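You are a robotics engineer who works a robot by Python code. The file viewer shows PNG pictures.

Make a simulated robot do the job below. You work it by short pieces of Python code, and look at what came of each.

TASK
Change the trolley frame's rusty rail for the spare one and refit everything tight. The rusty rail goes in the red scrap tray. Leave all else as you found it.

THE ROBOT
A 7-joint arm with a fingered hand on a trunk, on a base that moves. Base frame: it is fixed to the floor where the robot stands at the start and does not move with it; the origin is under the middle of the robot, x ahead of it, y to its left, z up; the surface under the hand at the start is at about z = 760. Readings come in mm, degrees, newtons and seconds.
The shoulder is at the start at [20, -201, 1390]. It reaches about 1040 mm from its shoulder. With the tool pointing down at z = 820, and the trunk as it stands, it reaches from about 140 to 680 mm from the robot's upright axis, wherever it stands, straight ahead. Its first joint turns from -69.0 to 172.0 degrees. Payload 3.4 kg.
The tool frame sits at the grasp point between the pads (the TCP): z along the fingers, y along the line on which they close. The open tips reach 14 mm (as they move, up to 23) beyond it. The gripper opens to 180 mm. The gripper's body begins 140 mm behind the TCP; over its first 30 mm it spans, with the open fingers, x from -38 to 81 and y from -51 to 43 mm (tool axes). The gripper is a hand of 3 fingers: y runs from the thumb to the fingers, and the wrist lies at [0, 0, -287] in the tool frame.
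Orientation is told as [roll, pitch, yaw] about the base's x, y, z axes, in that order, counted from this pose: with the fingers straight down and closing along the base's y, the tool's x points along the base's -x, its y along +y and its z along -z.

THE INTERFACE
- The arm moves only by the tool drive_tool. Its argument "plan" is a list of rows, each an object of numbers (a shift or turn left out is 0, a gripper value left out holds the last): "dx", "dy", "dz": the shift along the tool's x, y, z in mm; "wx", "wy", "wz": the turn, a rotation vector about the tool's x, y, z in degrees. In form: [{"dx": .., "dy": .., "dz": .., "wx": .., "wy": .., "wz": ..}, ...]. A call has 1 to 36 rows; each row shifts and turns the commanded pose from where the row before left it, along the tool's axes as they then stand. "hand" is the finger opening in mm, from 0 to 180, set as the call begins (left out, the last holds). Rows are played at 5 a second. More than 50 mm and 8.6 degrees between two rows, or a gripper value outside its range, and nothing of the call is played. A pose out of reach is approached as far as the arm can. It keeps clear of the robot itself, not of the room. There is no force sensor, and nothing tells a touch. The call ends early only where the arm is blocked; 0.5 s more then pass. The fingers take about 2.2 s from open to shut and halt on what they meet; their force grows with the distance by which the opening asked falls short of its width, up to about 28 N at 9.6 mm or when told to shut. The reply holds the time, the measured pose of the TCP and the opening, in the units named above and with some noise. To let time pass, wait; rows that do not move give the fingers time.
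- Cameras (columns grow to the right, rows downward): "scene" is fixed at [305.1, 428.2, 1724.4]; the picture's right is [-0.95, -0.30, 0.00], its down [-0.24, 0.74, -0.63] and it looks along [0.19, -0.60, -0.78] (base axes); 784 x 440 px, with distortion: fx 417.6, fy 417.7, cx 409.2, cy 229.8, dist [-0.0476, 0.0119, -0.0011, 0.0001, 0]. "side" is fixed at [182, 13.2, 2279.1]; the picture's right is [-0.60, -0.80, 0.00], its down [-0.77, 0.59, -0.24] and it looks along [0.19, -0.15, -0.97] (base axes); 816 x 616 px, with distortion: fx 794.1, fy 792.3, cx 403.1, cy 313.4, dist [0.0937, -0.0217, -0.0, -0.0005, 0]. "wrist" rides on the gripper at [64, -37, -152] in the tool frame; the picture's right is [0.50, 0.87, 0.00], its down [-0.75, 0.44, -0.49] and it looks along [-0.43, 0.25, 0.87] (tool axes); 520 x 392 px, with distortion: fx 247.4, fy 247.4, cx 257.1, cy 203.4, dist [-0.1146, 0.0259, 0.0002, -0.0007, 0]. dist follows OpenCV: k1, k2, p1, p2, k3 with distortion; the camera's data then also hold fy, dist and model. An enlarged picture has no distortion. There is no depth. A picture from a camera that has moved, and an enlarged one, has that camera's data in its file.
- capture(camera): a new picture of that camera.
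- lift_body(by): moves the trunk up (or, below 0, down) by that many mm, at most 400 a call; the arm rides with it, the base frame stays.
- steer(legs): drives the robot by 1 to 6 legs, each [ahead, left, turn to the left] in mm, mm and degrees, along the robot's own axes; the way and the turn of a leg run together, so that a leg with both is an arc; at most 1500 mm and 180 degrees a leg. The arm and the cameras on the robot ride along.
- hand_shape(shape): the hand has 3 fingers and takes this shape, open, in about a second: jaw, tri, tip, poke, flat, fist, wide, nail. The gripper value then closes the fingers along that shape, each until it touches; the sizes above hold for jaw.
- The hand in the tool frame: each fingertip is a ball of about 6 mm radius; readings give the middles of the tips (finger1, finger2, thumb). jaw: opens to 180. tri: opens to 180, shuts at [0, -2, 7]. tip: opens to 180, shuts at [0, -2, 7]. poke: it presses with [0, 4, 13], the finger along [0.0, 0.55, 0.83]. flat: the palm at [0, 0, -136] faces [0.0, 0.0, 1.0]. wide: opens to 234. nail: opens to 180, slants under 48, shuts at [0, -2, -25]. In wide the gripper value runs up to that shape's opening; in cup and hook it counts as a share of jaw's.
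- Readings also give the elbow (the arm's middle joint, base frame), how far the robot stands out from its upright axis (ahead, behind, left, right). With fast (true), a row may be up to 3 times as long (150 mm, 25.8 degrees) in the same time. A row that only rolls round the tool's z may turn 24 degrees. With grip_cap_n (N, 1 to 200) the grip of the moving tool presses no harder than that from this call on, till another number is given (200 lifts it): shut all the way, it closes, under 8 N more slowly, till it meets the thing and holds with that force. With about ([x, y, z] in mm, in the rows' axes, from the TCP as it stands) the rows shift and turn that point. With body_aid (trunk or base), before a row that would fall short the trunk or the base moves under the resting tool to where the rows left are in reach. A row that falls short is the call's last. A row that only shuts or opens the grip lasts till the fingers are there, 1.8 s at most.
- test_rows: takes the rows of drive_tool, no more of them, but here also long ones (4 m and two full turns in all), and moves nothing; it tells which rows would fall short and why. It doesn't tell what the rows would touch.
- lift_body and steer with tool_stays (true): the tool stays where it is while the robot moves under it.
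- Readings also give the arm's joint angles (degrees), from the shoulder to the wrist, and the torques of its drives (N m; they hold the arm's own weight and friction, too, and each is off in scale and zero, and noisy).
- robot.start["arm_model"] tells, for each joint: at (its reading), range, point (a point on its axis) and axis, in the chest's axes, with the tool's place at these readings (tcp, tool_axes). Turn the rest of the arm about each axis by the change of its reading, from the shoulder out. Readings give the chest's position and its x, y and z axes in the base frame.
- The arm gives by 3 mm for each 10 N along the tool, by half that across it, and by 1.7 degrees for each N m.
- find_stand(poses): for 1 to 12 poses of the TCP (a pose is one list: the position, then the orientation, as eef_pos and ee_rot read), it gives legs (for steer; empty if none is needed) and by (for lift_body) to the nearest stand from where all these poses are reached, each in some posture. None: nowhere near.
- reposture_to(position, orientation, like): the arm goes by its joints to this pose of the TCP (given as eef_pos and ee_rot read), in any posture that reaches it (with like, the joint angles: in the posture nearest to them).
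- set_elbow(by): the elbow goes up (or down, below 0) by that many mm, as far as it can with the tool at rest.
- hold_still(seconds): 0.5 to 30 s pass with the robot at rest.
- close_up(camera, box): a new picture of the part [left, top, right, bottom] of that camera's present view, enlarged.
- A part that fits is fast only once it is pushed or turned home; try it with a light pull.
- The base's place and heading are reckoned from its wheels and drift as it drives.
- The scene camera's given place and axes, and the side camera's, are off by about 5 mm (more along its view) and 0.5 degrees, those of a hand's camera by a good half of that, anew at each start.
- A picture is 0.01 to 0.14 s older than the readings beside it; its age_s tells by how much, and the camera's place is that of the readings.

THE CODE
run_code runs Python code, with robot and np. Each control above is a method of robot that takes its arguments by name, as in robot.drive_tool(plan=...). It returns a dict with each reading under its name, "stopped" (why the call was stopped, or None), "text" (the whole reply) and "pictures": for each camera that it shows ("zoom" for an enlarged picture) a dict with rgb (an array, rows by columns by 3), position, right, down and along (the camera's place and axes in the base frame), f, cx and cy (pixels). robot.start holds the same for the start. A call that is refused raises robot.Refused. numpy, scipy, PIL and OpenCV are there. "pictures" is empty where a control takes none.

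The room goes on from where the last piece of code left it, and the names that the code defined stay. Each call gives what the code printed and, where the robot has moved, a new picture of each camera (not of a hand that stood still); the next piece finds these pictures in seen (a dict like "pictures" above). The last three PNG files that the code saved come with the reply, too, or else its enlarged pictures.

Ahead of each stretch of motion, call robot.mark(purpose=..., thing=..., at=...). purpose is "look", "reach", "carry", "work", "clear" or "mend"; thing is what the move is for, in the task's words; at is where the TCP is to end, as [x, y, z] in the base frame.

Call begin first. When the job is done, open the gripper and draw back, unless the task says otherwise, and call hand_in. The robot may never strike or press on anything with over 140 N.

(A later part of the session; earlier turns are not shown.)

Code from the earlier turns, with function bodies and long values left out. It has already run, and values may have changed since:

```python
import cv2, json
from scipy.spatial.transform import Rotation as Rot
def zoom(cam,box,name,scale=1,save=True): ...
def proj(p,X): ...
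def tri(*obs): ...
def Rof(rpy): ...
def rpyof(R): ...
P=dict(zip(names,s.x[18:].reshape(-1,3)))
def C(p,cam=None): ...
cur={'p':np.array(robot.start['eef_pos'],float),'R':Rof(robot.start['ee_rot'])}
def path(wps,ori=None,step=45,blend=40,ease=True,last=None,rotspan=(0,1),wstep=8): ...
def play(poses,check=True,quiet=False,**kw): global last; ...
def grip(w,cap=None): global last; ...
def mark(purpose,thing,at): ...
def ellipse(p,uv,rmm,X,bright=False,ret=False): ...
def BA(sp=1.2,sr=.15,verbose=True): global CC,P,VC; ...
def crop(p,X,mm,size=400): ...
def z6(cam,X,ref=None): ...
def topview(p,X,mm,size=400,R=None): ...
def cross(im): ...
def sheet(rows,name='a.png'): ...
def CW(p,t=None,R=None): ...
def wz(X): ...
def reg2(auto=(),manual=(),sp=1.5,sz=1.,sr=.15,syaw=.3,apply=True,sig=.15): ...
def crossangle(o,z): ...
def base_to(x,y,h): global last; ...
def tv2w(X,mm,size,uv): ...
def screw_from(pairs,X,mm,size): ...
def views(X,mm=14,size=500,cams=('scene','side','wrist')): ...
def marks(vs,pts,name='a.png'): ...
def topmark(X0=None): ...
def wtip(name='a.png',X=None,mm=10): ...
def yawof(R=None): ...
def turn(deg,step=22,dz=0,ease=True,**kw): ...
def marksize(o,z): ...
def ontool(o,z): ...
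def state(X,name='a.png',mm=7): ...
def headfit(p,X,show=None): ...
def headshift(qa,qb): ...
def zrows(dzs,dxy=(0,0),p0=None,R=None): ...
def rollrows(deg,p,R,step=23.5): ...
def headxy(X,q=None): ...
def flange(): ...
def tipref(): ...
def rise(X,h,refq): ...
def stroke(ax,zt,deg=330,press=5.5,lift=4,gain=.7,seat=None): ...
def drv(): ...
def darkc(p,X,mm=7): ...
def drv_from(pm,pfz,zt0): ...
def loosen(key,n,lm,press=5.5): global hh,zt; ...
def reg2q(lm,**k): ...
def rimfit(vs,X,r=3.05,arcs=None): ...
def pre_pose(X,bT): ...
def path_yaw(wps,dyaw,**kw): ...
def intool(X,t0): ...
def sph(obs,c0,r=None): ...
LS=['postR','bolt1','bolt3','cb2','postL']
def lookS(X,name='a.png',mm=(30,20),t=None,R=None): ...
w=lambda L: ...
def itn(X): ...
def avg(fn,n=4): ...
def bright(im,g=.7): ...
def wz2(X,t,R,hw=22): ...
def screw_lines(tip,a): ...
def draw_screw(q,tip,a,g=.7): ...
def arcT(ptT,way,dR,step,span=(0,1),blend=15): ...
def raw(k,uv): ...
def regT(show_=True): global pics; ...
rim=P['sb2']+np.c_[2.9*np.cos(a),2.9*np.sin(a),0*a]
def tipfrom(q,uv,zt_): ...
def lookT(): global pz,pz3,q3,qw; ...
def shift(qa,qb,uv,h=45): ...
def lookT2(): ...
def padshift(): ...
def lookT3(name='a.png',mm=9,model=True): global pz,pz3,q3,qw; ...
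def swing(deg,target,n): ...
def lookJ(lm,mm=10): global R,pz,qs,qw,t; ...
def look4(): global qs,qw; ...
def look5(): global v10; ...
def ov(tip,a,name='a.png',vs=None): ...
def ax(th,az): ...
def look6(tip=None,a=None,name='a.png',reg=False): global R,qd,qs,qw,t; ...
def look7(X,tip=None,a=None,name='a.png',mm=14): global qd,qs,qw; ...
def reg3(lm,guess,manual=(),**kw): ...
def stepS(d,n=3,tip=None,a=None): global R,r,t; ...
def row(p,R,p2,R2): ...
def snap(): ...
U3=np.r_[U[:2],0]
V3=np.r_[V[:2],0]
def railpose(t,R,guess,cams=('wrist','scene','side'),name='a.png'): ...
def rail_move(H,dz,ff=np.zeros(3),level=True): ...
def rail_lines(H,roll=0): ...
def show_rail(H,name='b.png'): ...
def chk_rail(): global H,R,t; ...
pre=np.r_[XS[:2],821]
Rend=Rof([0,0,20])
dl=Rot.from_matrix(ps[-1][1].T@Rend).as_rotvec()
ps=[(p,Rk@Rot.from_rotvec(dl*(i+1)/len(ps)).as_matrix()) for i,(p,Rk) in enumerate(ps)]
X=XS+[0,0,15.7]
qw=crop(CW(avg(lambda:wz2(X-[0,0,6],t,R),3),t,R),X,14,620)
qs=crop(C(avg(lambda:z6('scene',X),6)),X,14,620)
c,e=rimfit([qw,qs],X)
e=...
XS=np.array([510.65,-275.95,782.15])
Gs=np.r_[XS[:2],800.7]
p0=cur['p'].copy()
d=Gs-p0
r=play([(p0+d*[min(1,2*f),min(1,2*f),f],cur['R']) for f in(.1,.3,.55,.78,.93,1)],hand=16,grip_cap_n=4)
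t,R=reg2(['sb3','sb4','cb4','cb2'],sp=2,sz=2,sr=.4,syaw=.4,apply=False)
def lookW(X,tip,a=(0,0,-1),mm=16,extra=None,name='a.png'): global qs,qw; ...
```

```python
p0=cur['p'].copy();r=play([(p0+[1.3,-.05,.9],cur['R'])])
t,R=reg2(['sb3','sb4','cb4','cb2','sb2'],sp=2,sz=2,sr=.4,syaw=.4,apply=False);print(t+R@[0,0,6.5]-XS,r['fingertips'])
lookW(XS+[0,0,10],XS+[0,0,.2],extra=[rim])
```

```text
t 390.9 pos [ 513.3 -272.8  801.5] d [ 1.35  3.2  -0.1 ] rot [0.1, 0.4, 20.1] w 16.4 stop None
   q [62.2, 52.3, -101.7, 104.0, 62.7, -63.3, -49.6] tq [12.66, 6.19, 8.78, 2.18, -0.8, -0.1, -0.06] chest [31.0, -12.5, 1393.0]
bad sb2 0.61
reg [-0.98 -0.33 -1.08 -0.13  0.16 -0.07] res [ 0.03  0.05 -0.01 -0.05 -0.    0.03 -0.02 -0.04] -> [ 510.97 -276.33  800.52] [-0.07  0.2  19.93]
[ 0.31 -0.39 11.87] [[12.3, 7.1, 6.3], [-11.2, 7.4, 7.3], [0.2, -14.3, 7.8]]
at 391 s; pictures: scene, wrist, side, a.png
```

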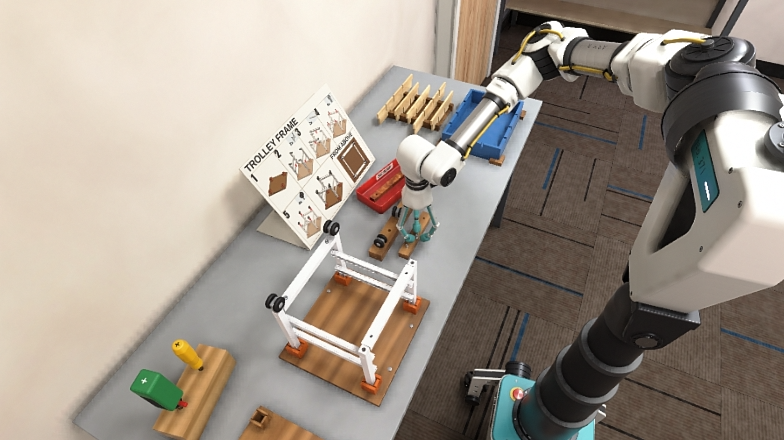

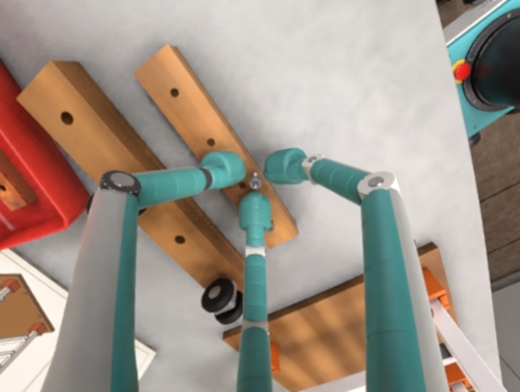

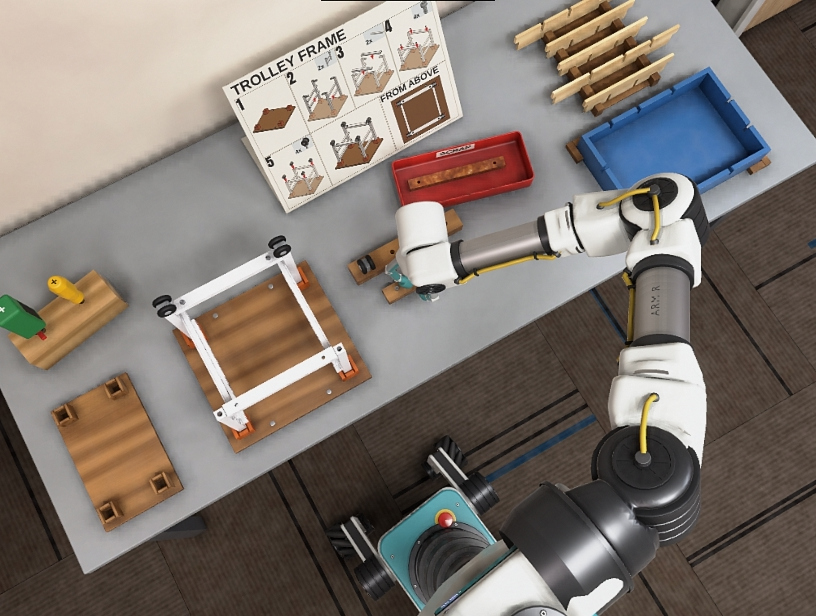

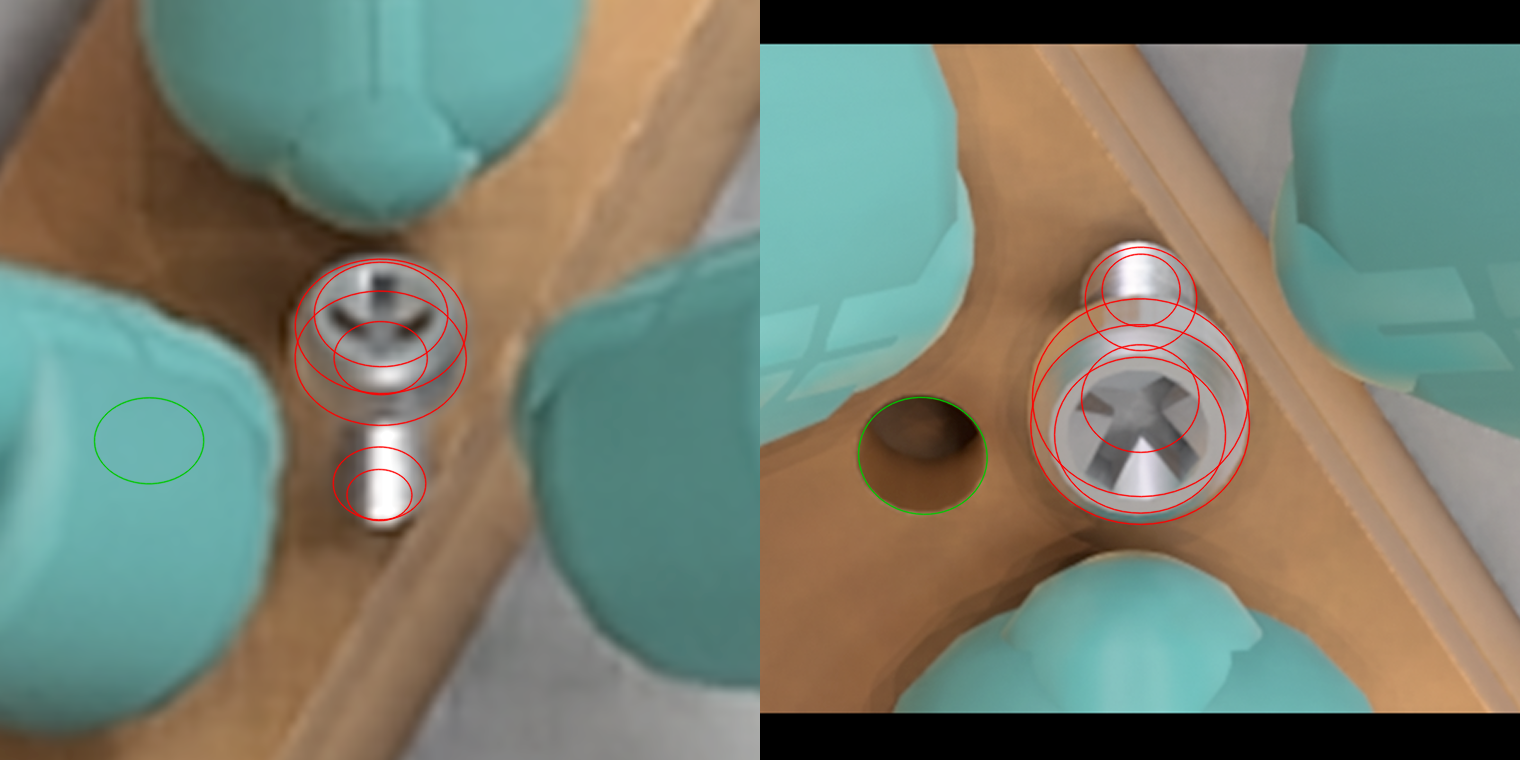

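```python
r=grip(5.5,4)
t,R=reg2(['sb3','sb4','cb4','cb2'],sp=2,sz=2,sr=.4,syaw=.4,apply=False);print(t+R@[0,0,6.5]-XS,r['fingertips'])
lookW(XS+[0,0,10],XS+[0,0,.2],extra=[rim])
```

```text
t 391.9 pos [ 513.5 -272.9  801.6] d [1.55 3.1  0.  ] rot [0.1, 0.4, 20.2] w 8.6 stop None
   q [62.3, 52.3, -101.7, 104.0, 62.7, -63.3, -49.7] tq [12.11, 6.92, 8.73, 2.41, -0.94, -0.09, 0.0] chest [31.0, -12.5, 1393.0]
   tips [[8.1, 4.2, 5.8], [-8.1, 4.0, 7.2], [-0.1, -8.9, 7.0]]
reg [-0.67 -0.39 -0.96 -0.12  0.15 -0.06] res [ 0.04  0.04 -0.01 -0.04 -0.    0.03 -0.02 -0.04] -> [ 511.28 -276.39  800.64] [-0.07  0.18 19.94]
[ 0.61 -0.45 11.99] [[8.1, 4.2, 5.8], [-8.1, 4.0, 7.2], [-0.1, -8.9, 7.0]]
at 392 s; pictures: scene, wrist, side, a.png
```

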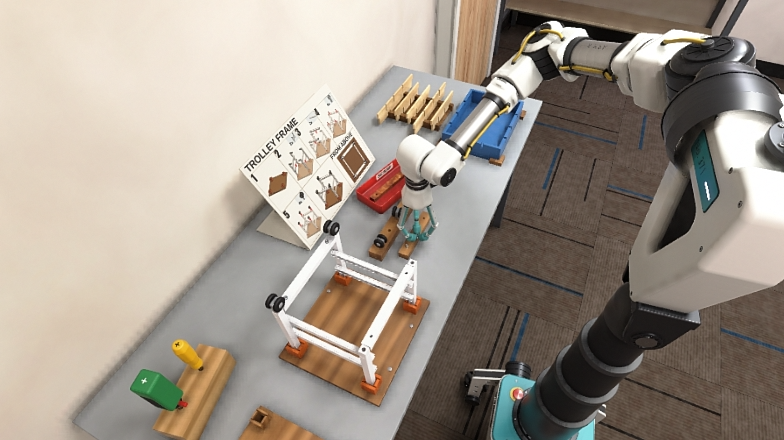

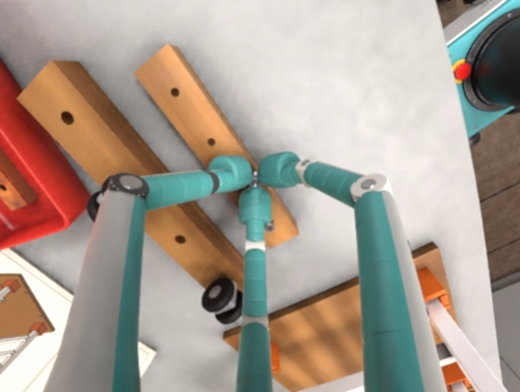

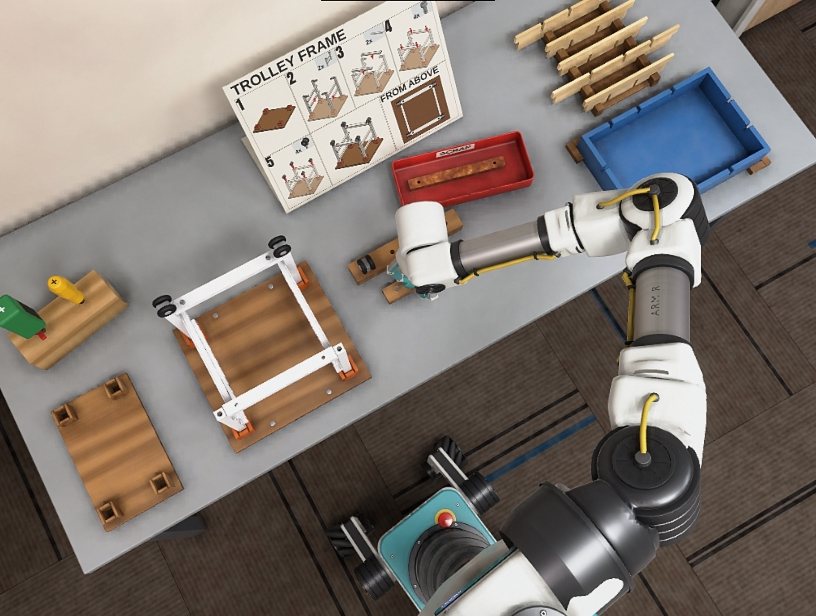

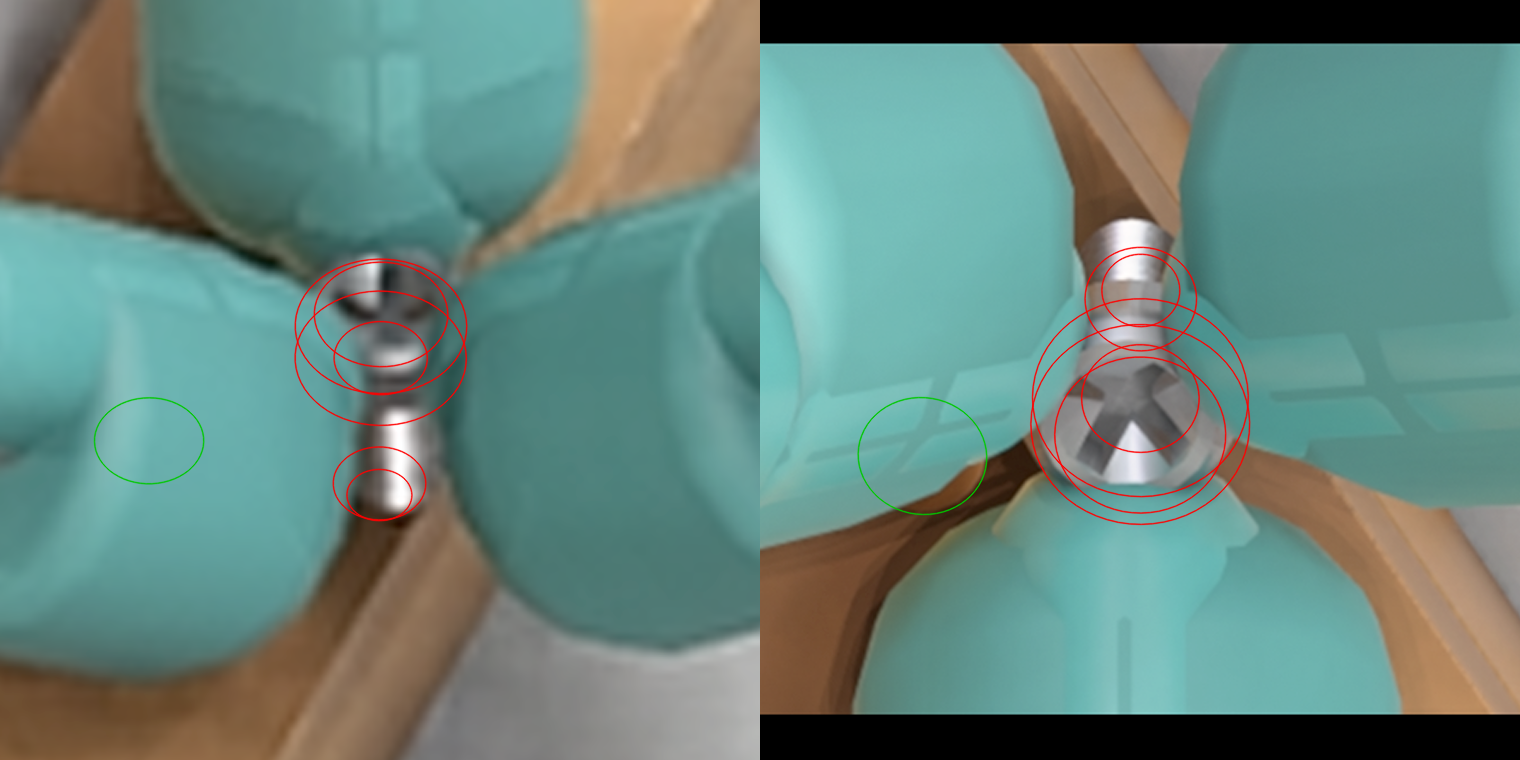

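```python
def inhand(n=3): return avg(lambda:zoom('wrist',[241,167,269,188],'tmp',1,False),n)
ih0=inhand()
p0=cur['p'].copy();mark('carry','right screw',np.r_[P['scR'][:2],986])
r=play([(p0+[0,0,z],cur['R']) for z in (3,10,20)]);print(r['fingertips'])
ih1=inhand();sheet([[ih0['rgb'],ih1['rgb'],np.clip(128+2*(ih1['rgb'].astype(float)-ih0['rgb']),0,255).astype(np.uint8)]],'b.png')
t,R=reg2(['sb3','sb4','cb4','cb2'],sp=2,sz=2,sr=.4,syaw=.4,apply=False)
tp=t+R@[.5,-.3,18.4];lookW(tp+[0,0,10],tp)
```

```text
t 393.1 pos [ 512.6 -271.7  821.3] d [ 0.65  4.3  -0.3 ] rot [0.1, 0.4, 20.2] w 8.5 stop None
   q [63.6, 53.6, -100.9, 106.6, 63.6, -65.2, -49.3] tq [12.47, 7.38, 9.12, 2.61, -0.81, -0.19, -0.07] chest [31.0, -12.6, 1393.0]
[[8.1, 3.9, 7.4], [-8.1, 4.0, 7.2], [-0.5, -8.9, 5.7]]
reg [-1.48 -0.06 -1.09 -0.15  0.16 -0.11] res [ 0.05  0.04 -0.   -0.05 -0.01  0.04 -0.03 -0.05] -> [ 510.47 -276.06  820.51] [-0.09  0.2  19.89]
at 393 s; pictures: scene, wrist, side, b.png, a.png
```

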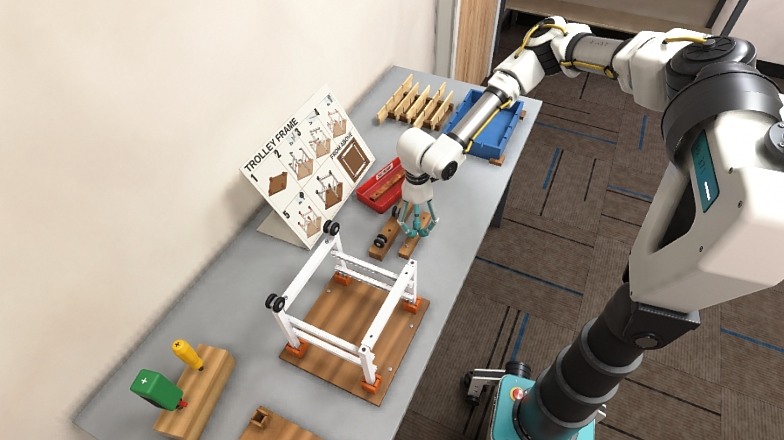

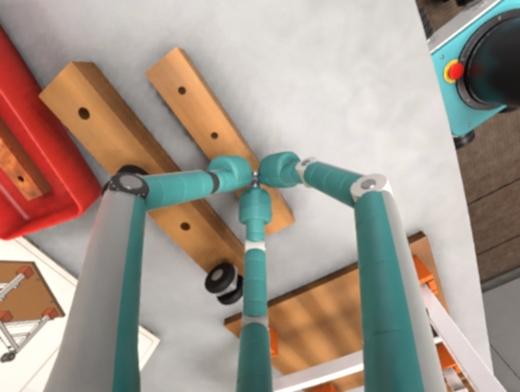

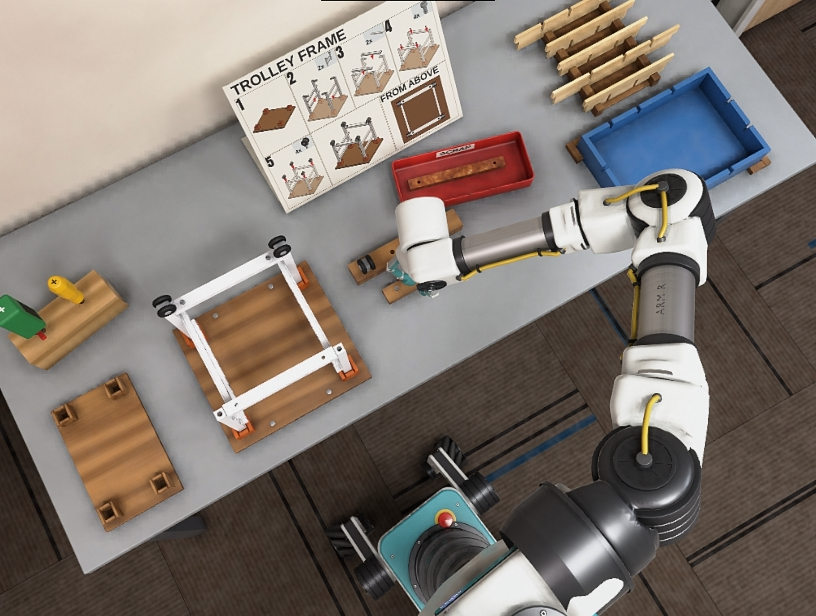

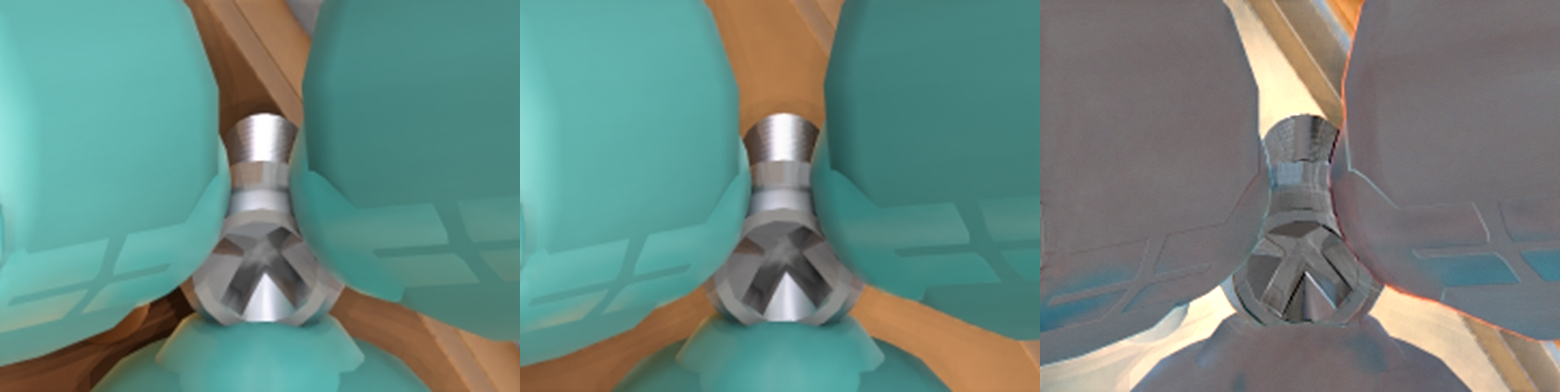

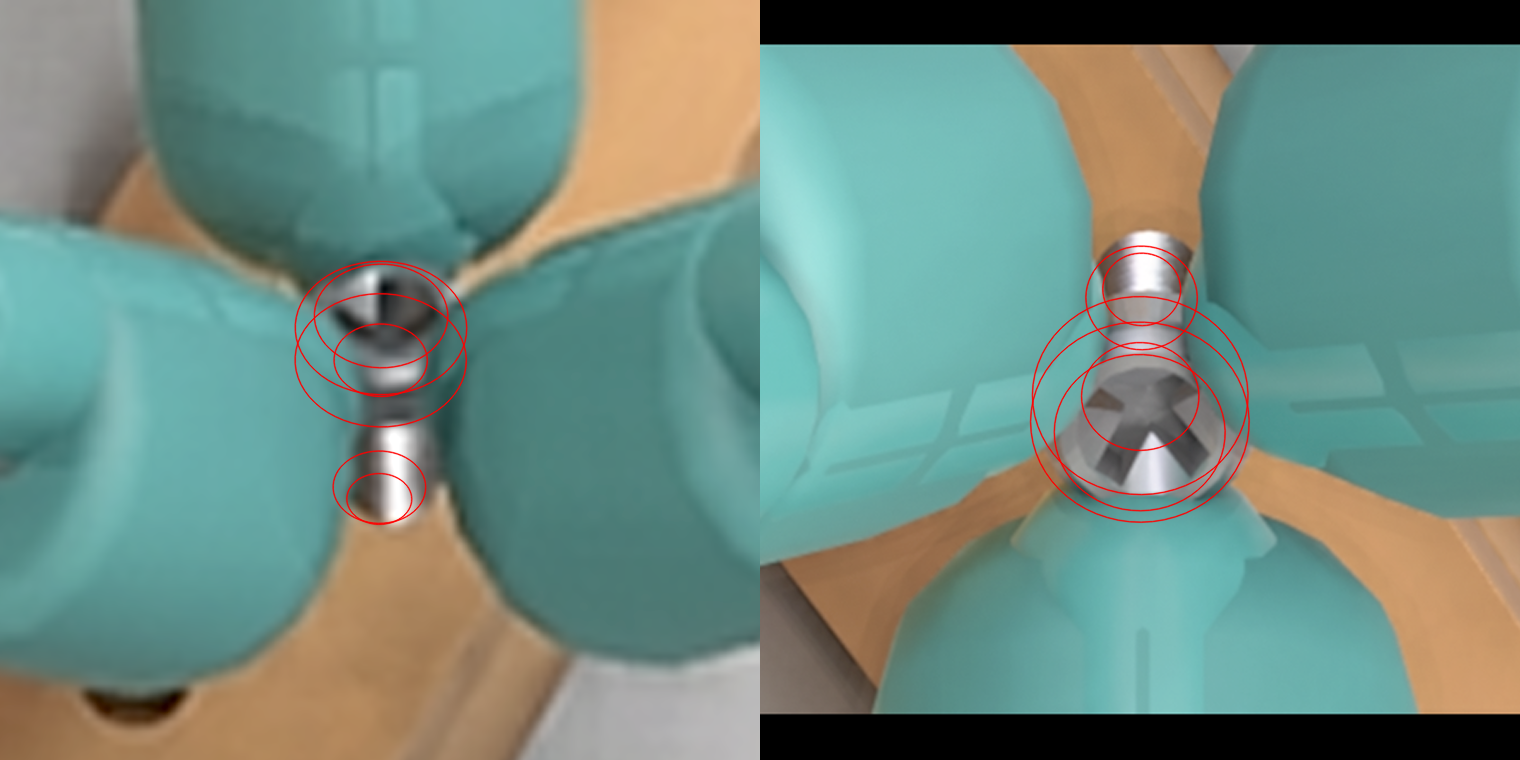

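```python
hR=np.array([464.25,-35.95,973.1]);tipT=np.array([1.,-.2,18.6]);pre=hR-cur['R']@tipT+[0,0,7.5]
p0=cur['p'].copy()
ps=path([p0+[0,5,130],[485,-150,1022],pre+[0,0,22],pre],None,blend=[80,70,20]);print([p[0].round() for p in ps])
r=play(ps);print(r['fingertips'])
ih2=inhand();sheet([[ih1['rgb'],ih2['rgb'],np.clip(128+2*(ih2['rgb'].astype(float)-ih1['rgb']),0,255).astype(np.uint8)]],'b.png')
t,R=reg2(LS,sp=3,sz=3,sr=.4,syaw=.4,apply=False)
th=np.linspace(0,2*np.pi,60);circ=lambda c,r_:np.array(c)+r_*np.c_[np.cos(th),np.sin(th),0*th]
tp=t+R@tipT;print(tp-hR);lookW(tp+[0,0,5],tp,R[:,2],extra=[circ(hR,3.15)])
```

```text
[array([ 512., -275.,  839.]), array([ 512., -274.,  874.]), array([ 511., -268.,  918.]), array([ 507., -248.,  956.]), array([ 500., -215.,  984.]), array([ 491., -177., 1004.]), array([ 483., -136., 1017.]), array([ 475.,  -93., 1022.]), array([ 469.,  -56., 1021.]), array([ 465.,  -36., 1012.]), array([465., -35., 999.])]
t 395.8 pos [467.4 -32.3 997.1] d [ 2.28  3.12 -2.1 ] rot [0.0, 0.4, 20.2] w 8.5 stop None
   q [77.9, 32.6, -94.6, 123.7, 75.4, -86.8, -17.9] tq [13.84, 0.16, 9.54, 1.34, -1.14, 0.03, -0.05] chest [31.1, -9.7, 1391.0]
[[8.1, 3.9, 7.4], [-7.0, 3.9, 6.8], [-0.5, -8.9, 5.7]]
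bad bolt3 1.35
reg [ 1.45 -0.12 -1.74 -0.17  0.29 -0.17] res [-0.1  -0.03  0.32  0.17 -0.06 -0.   -0.04 -0.11] -> [466.58 -35.54 997.46] [-0.06  0.33 19.83]
[ 1.36 -0.17  5.77]
at 396 s; pictures: scene, wrist, side, b.png, a.png
```

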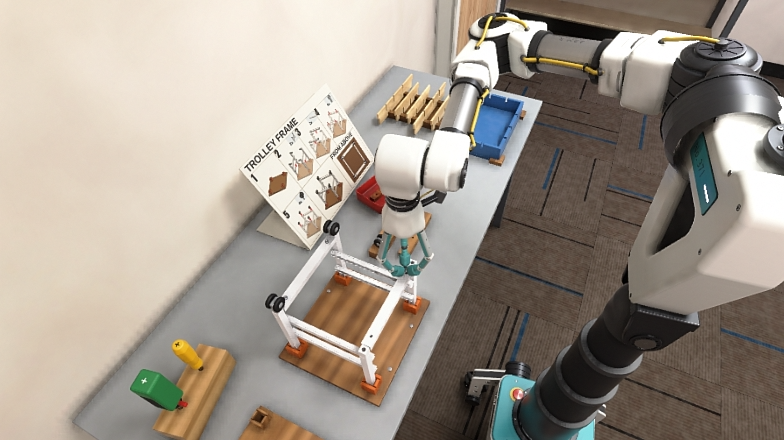

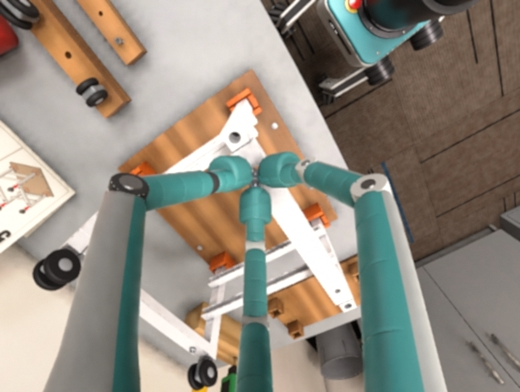

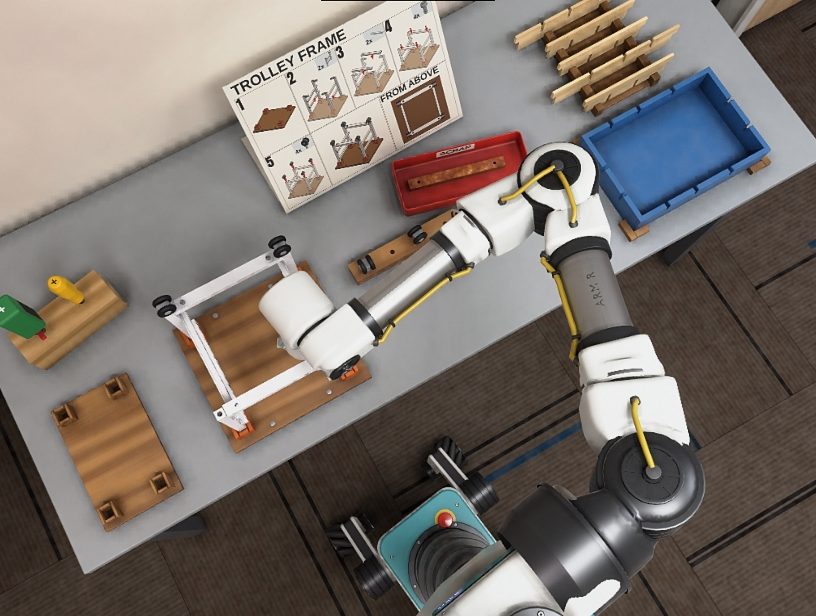

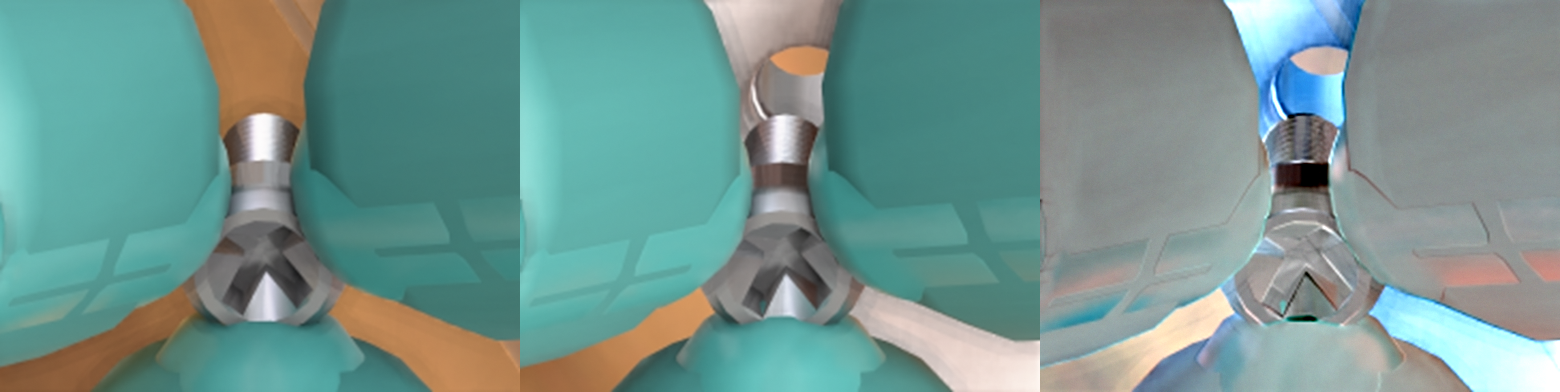

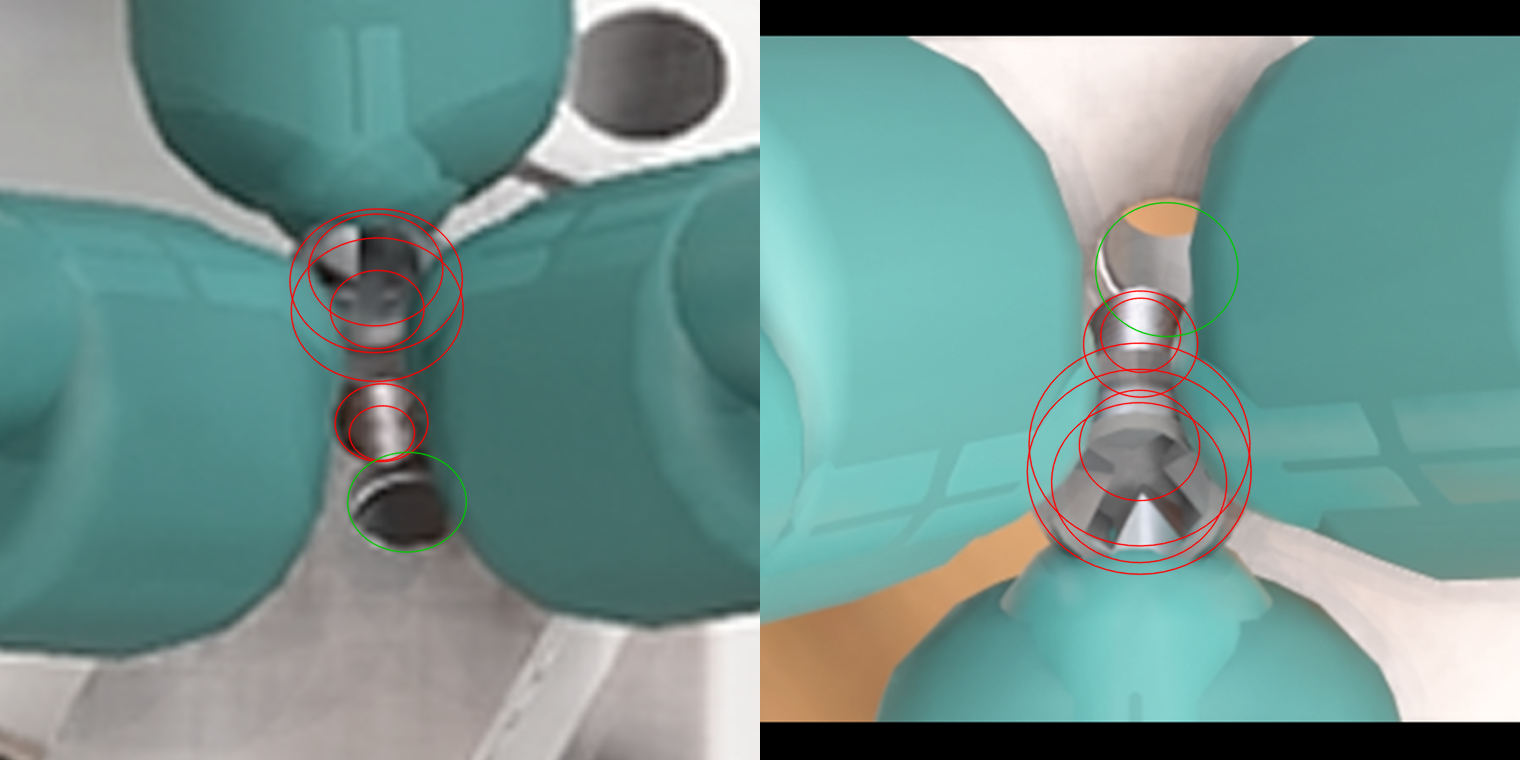

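```python
p0=cur['p'].copy();d=np.array([-1.4,.2,-4.4])
r=play([(p0+d*[.7,.7,.35],cur['R']),(p0+d*[1,1,.8],cur['R']),(p0+d,cur['R'])])
def chkS(h,LM):
    global t,R
    t,R=reg2(LM,sp=3,sz=3,sr=.4,syaw=.4,apply=False)
    tp=t+R@tipT;print('tip',tp-h,r['fingertips']);lookW(h+[0,0,5],tp,R[:,2],mm=12,extra=[circ(h,3.15)])
LS2=['postR','bolt1','cb2','postL','sb2'];chkS(hR,LS2)
```

```text
t 396.7 pos [466.  -31.5 995. ] d [2.28 3.72 0.2 ] rot [0.1, 0.4, 20.2] w 8.3 stop None
   q [77.4, 32.6, -94.9, 123.8, 74.9, -86.6, -17.8] tq [13.78, 1.35, 9.38, 1.43, -1.15, 0.02, -0.05] chest [31.0, -9.9, 1391.0]
reg [ 1.03  0.02 -1.41 -0.11  0.33 -0.13] res [-0.07 -0.06  0.27  0.24  0.01  0.03 -0.05 -0.1  -0.08 -0.05] -> [464.75 -35.2  993.39] [ 0.    0.35 19.87]
tip [-0.48  0.18  1.7 ] [[8.1, 3.9, 7.4], [-7.0, 3.9, 6.8], [-0.5, -8.9, 5.7]]
at 397 s; pictures: scene, wrist, side, a.png
```

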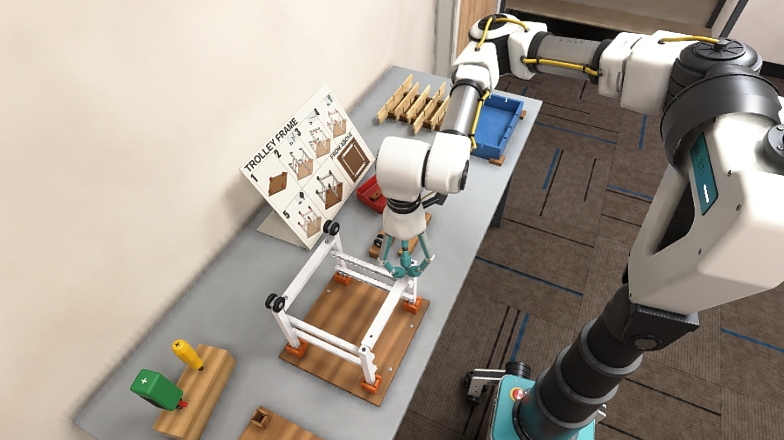

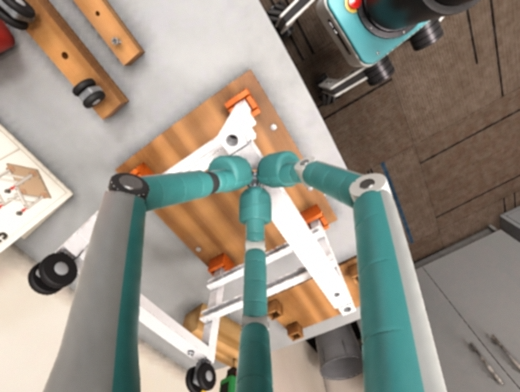

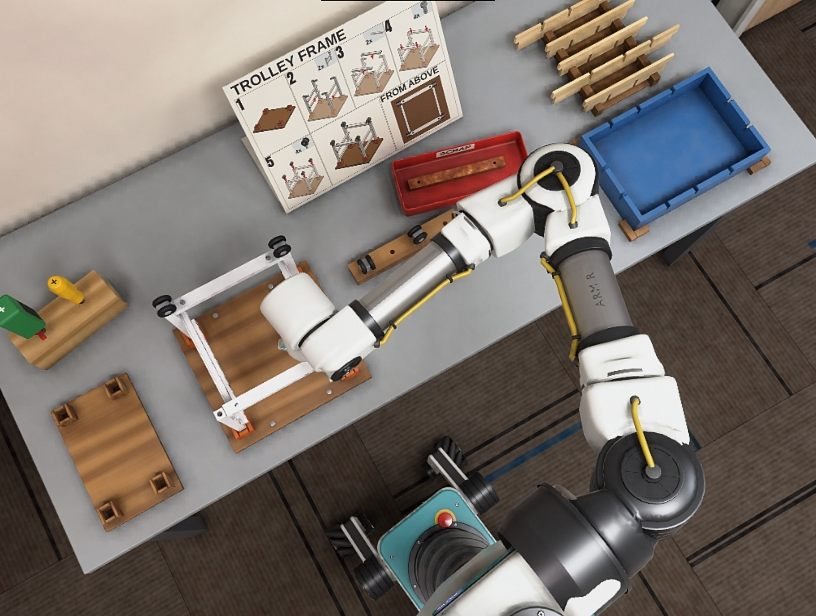

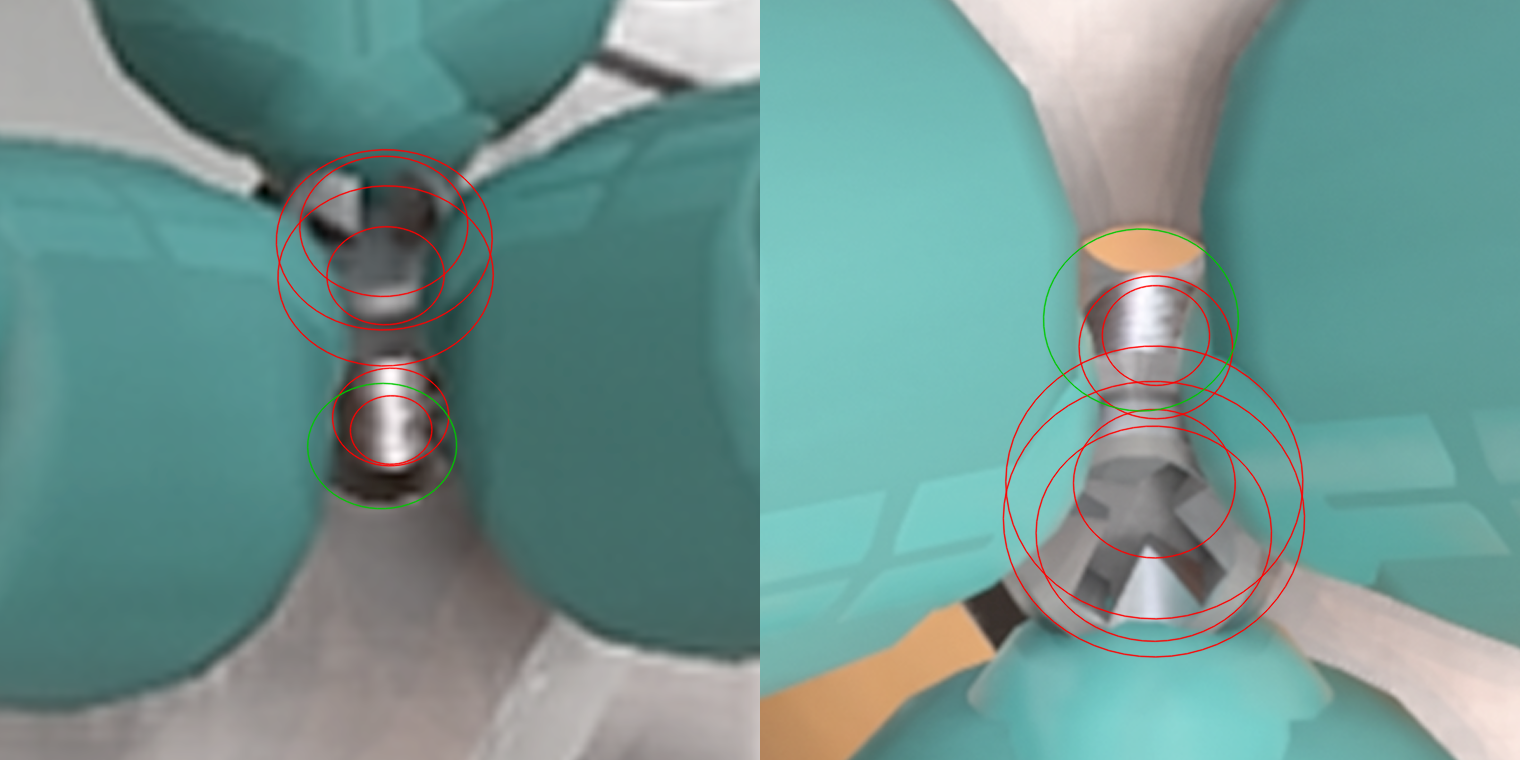

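```python
p0=cur['p'].copy();d=np.array([.45,-.15,-5.0])
r=play([(p0+d*[1,1,.2],cur['R']),(p0+d*[1,1,.5],cur['R']),(p0+d*[1,1,.8],cur['R']),(p0+d,cur['R'])])
ih3=inhand();sheet([[ih2['rgb'],ih3['rgb']]],'b.png');chkS(hR,LS2)
```

```text
t 397.7 pos [465.9 -30.6 990.6] d [1.73 4.77 0.8 ] rot [0.1, 0.4, 20.2] w 8.3 stop None
   q [77.1, 32.5, -95.1, 123.4, 74.4, -86.3, -18.0] tq [13.86, 0.14, 9.35, 1.45, -1.19, 0.03, -0.06] chest [31.0, -10.0, 1391.0]
reg [ 1.88  0.53 -0.29 -0.11  0.34 -0.14] res [-0.06 -0.08  0.28  0.25  0.02  0.04 -0.06 -0.1  -0.09 -0.06] -> [466.05 -34.84 989.51] [ 0.01  0.36 19.86]
tip [ 0.82  0.55 -2.19] [[8.1, 3.9, 7.4], [-7.0, 3.9, 6.8], [-0.5, -8.9, 5.7]]
at 398 s; pictures: scene, wrist, side, b.png, a.png
```

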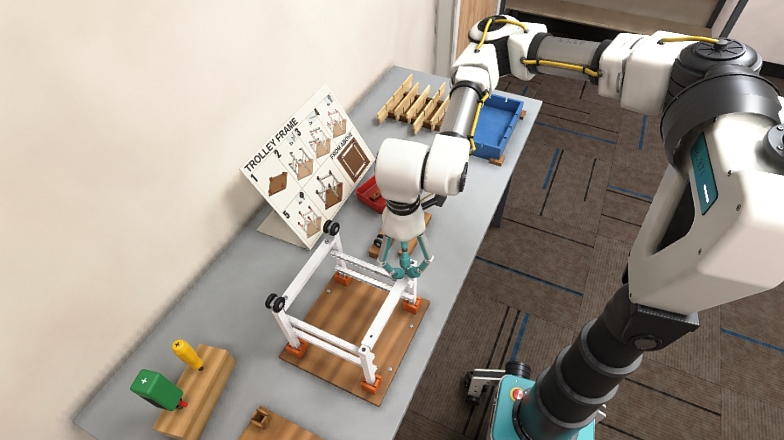

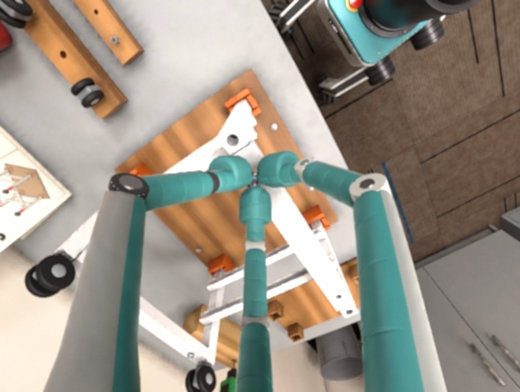

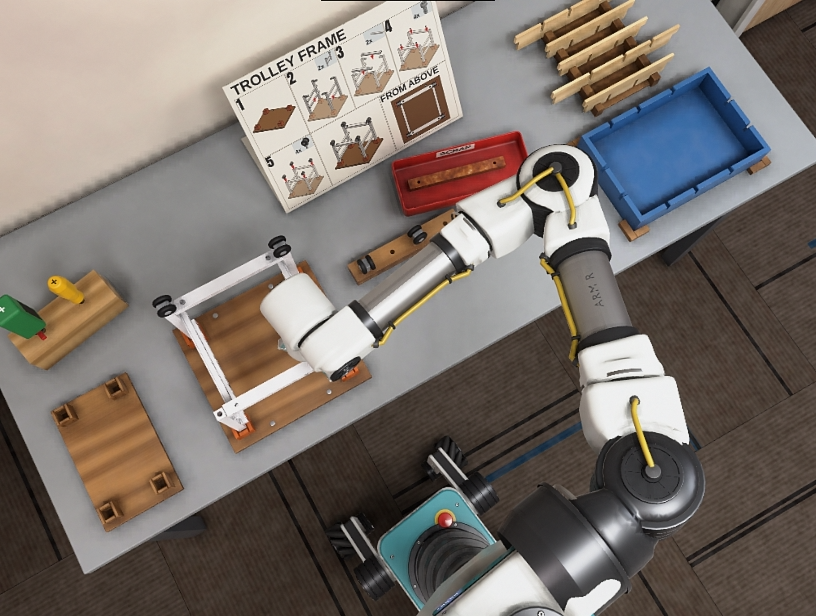

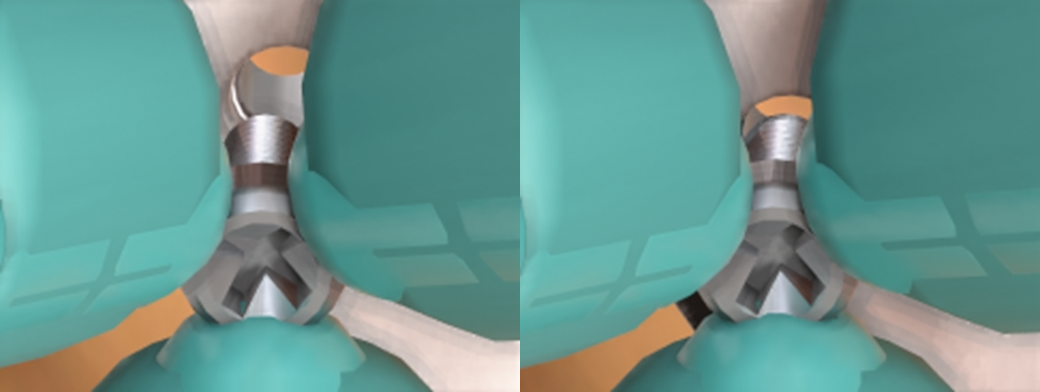

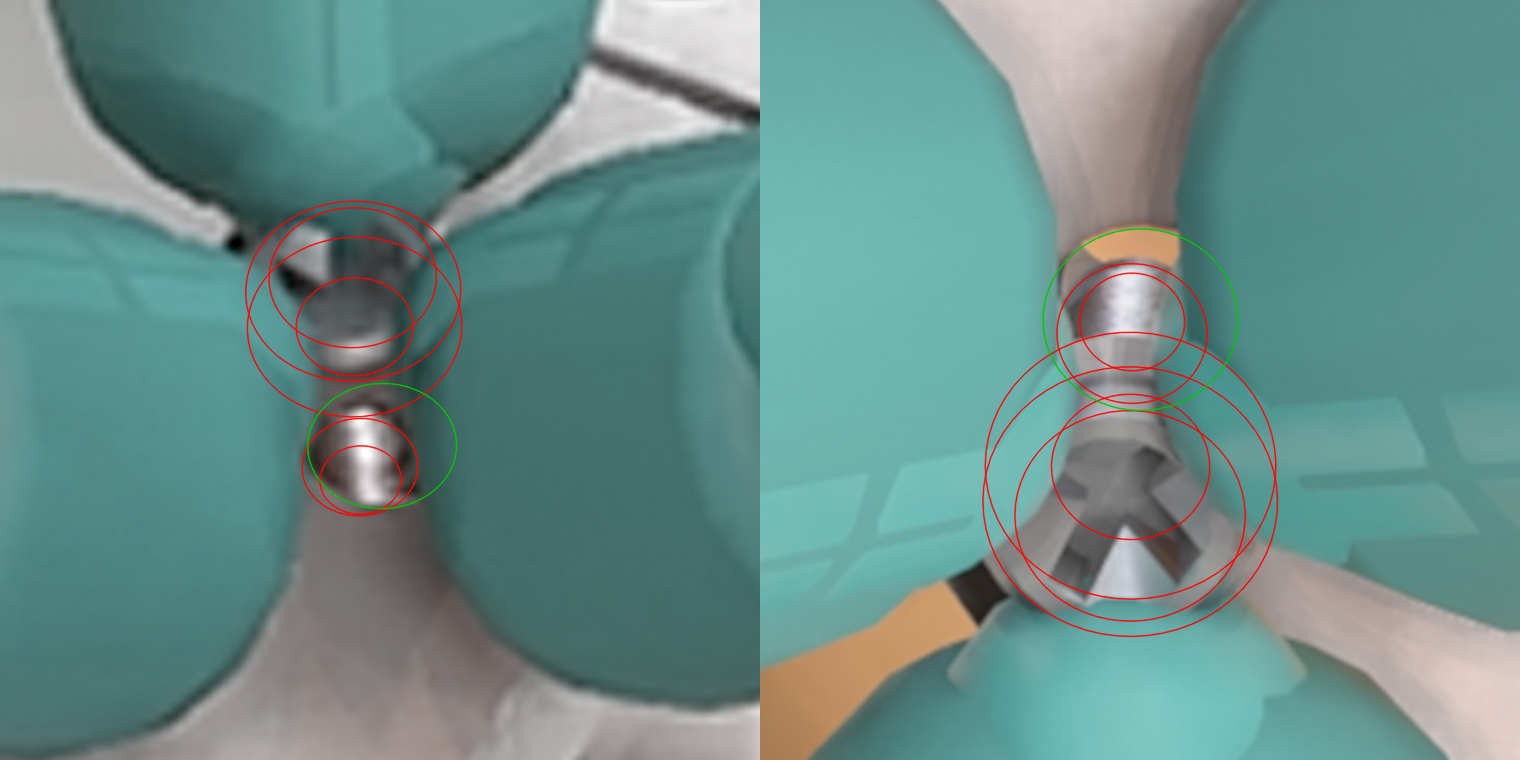

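```python
p0=cur['p'].copy();d=np.array([-.55,-.4,-1.8])
r=play([(p0+d*[1,1,0],cur['R']),(p0+d*[1,1,.3],cur['R']),(p0+d,cur['R'])])
ih4=inhand();sheet([[ih2['rgb'],ih3['rgb'],ih4['rgb']]],'b.png');chkS(hR,LS2)
```

```text
t 398.6 pos [466.8 -32.1 989. ] d [3.18 3.67 1.  ] rot [0.1, 0.3, 20.2] w 8.0 stop None
   q [76.9, 32.7, -95.2, 123.6, 74.1, -86.2, -18.0] tq [13.83, 1.55, 9.3, 1.72, -1.12, 0.02, -0.04] chest [31.0, -9.9, 1391.0]
reg [ 1.35  0.15 -0.46 -0.11  0.32 -0.13] res [-0.05 -0.09  0.3   0.25  0.03  0.04 -0.06 -0.09 -0.1  -0.05] -> [464.97 -35.62 987.54] [ 0.01  0.33 19.87]
tip [-0.26 -0.23 -4.15] [[7.2, 4.1, 7.2], [-8.4, 4.7, 5.9], [-0.5, -8.9, 5.7]]
at 399 s; pictures: scene, wrist, side, b.png, a.png
```

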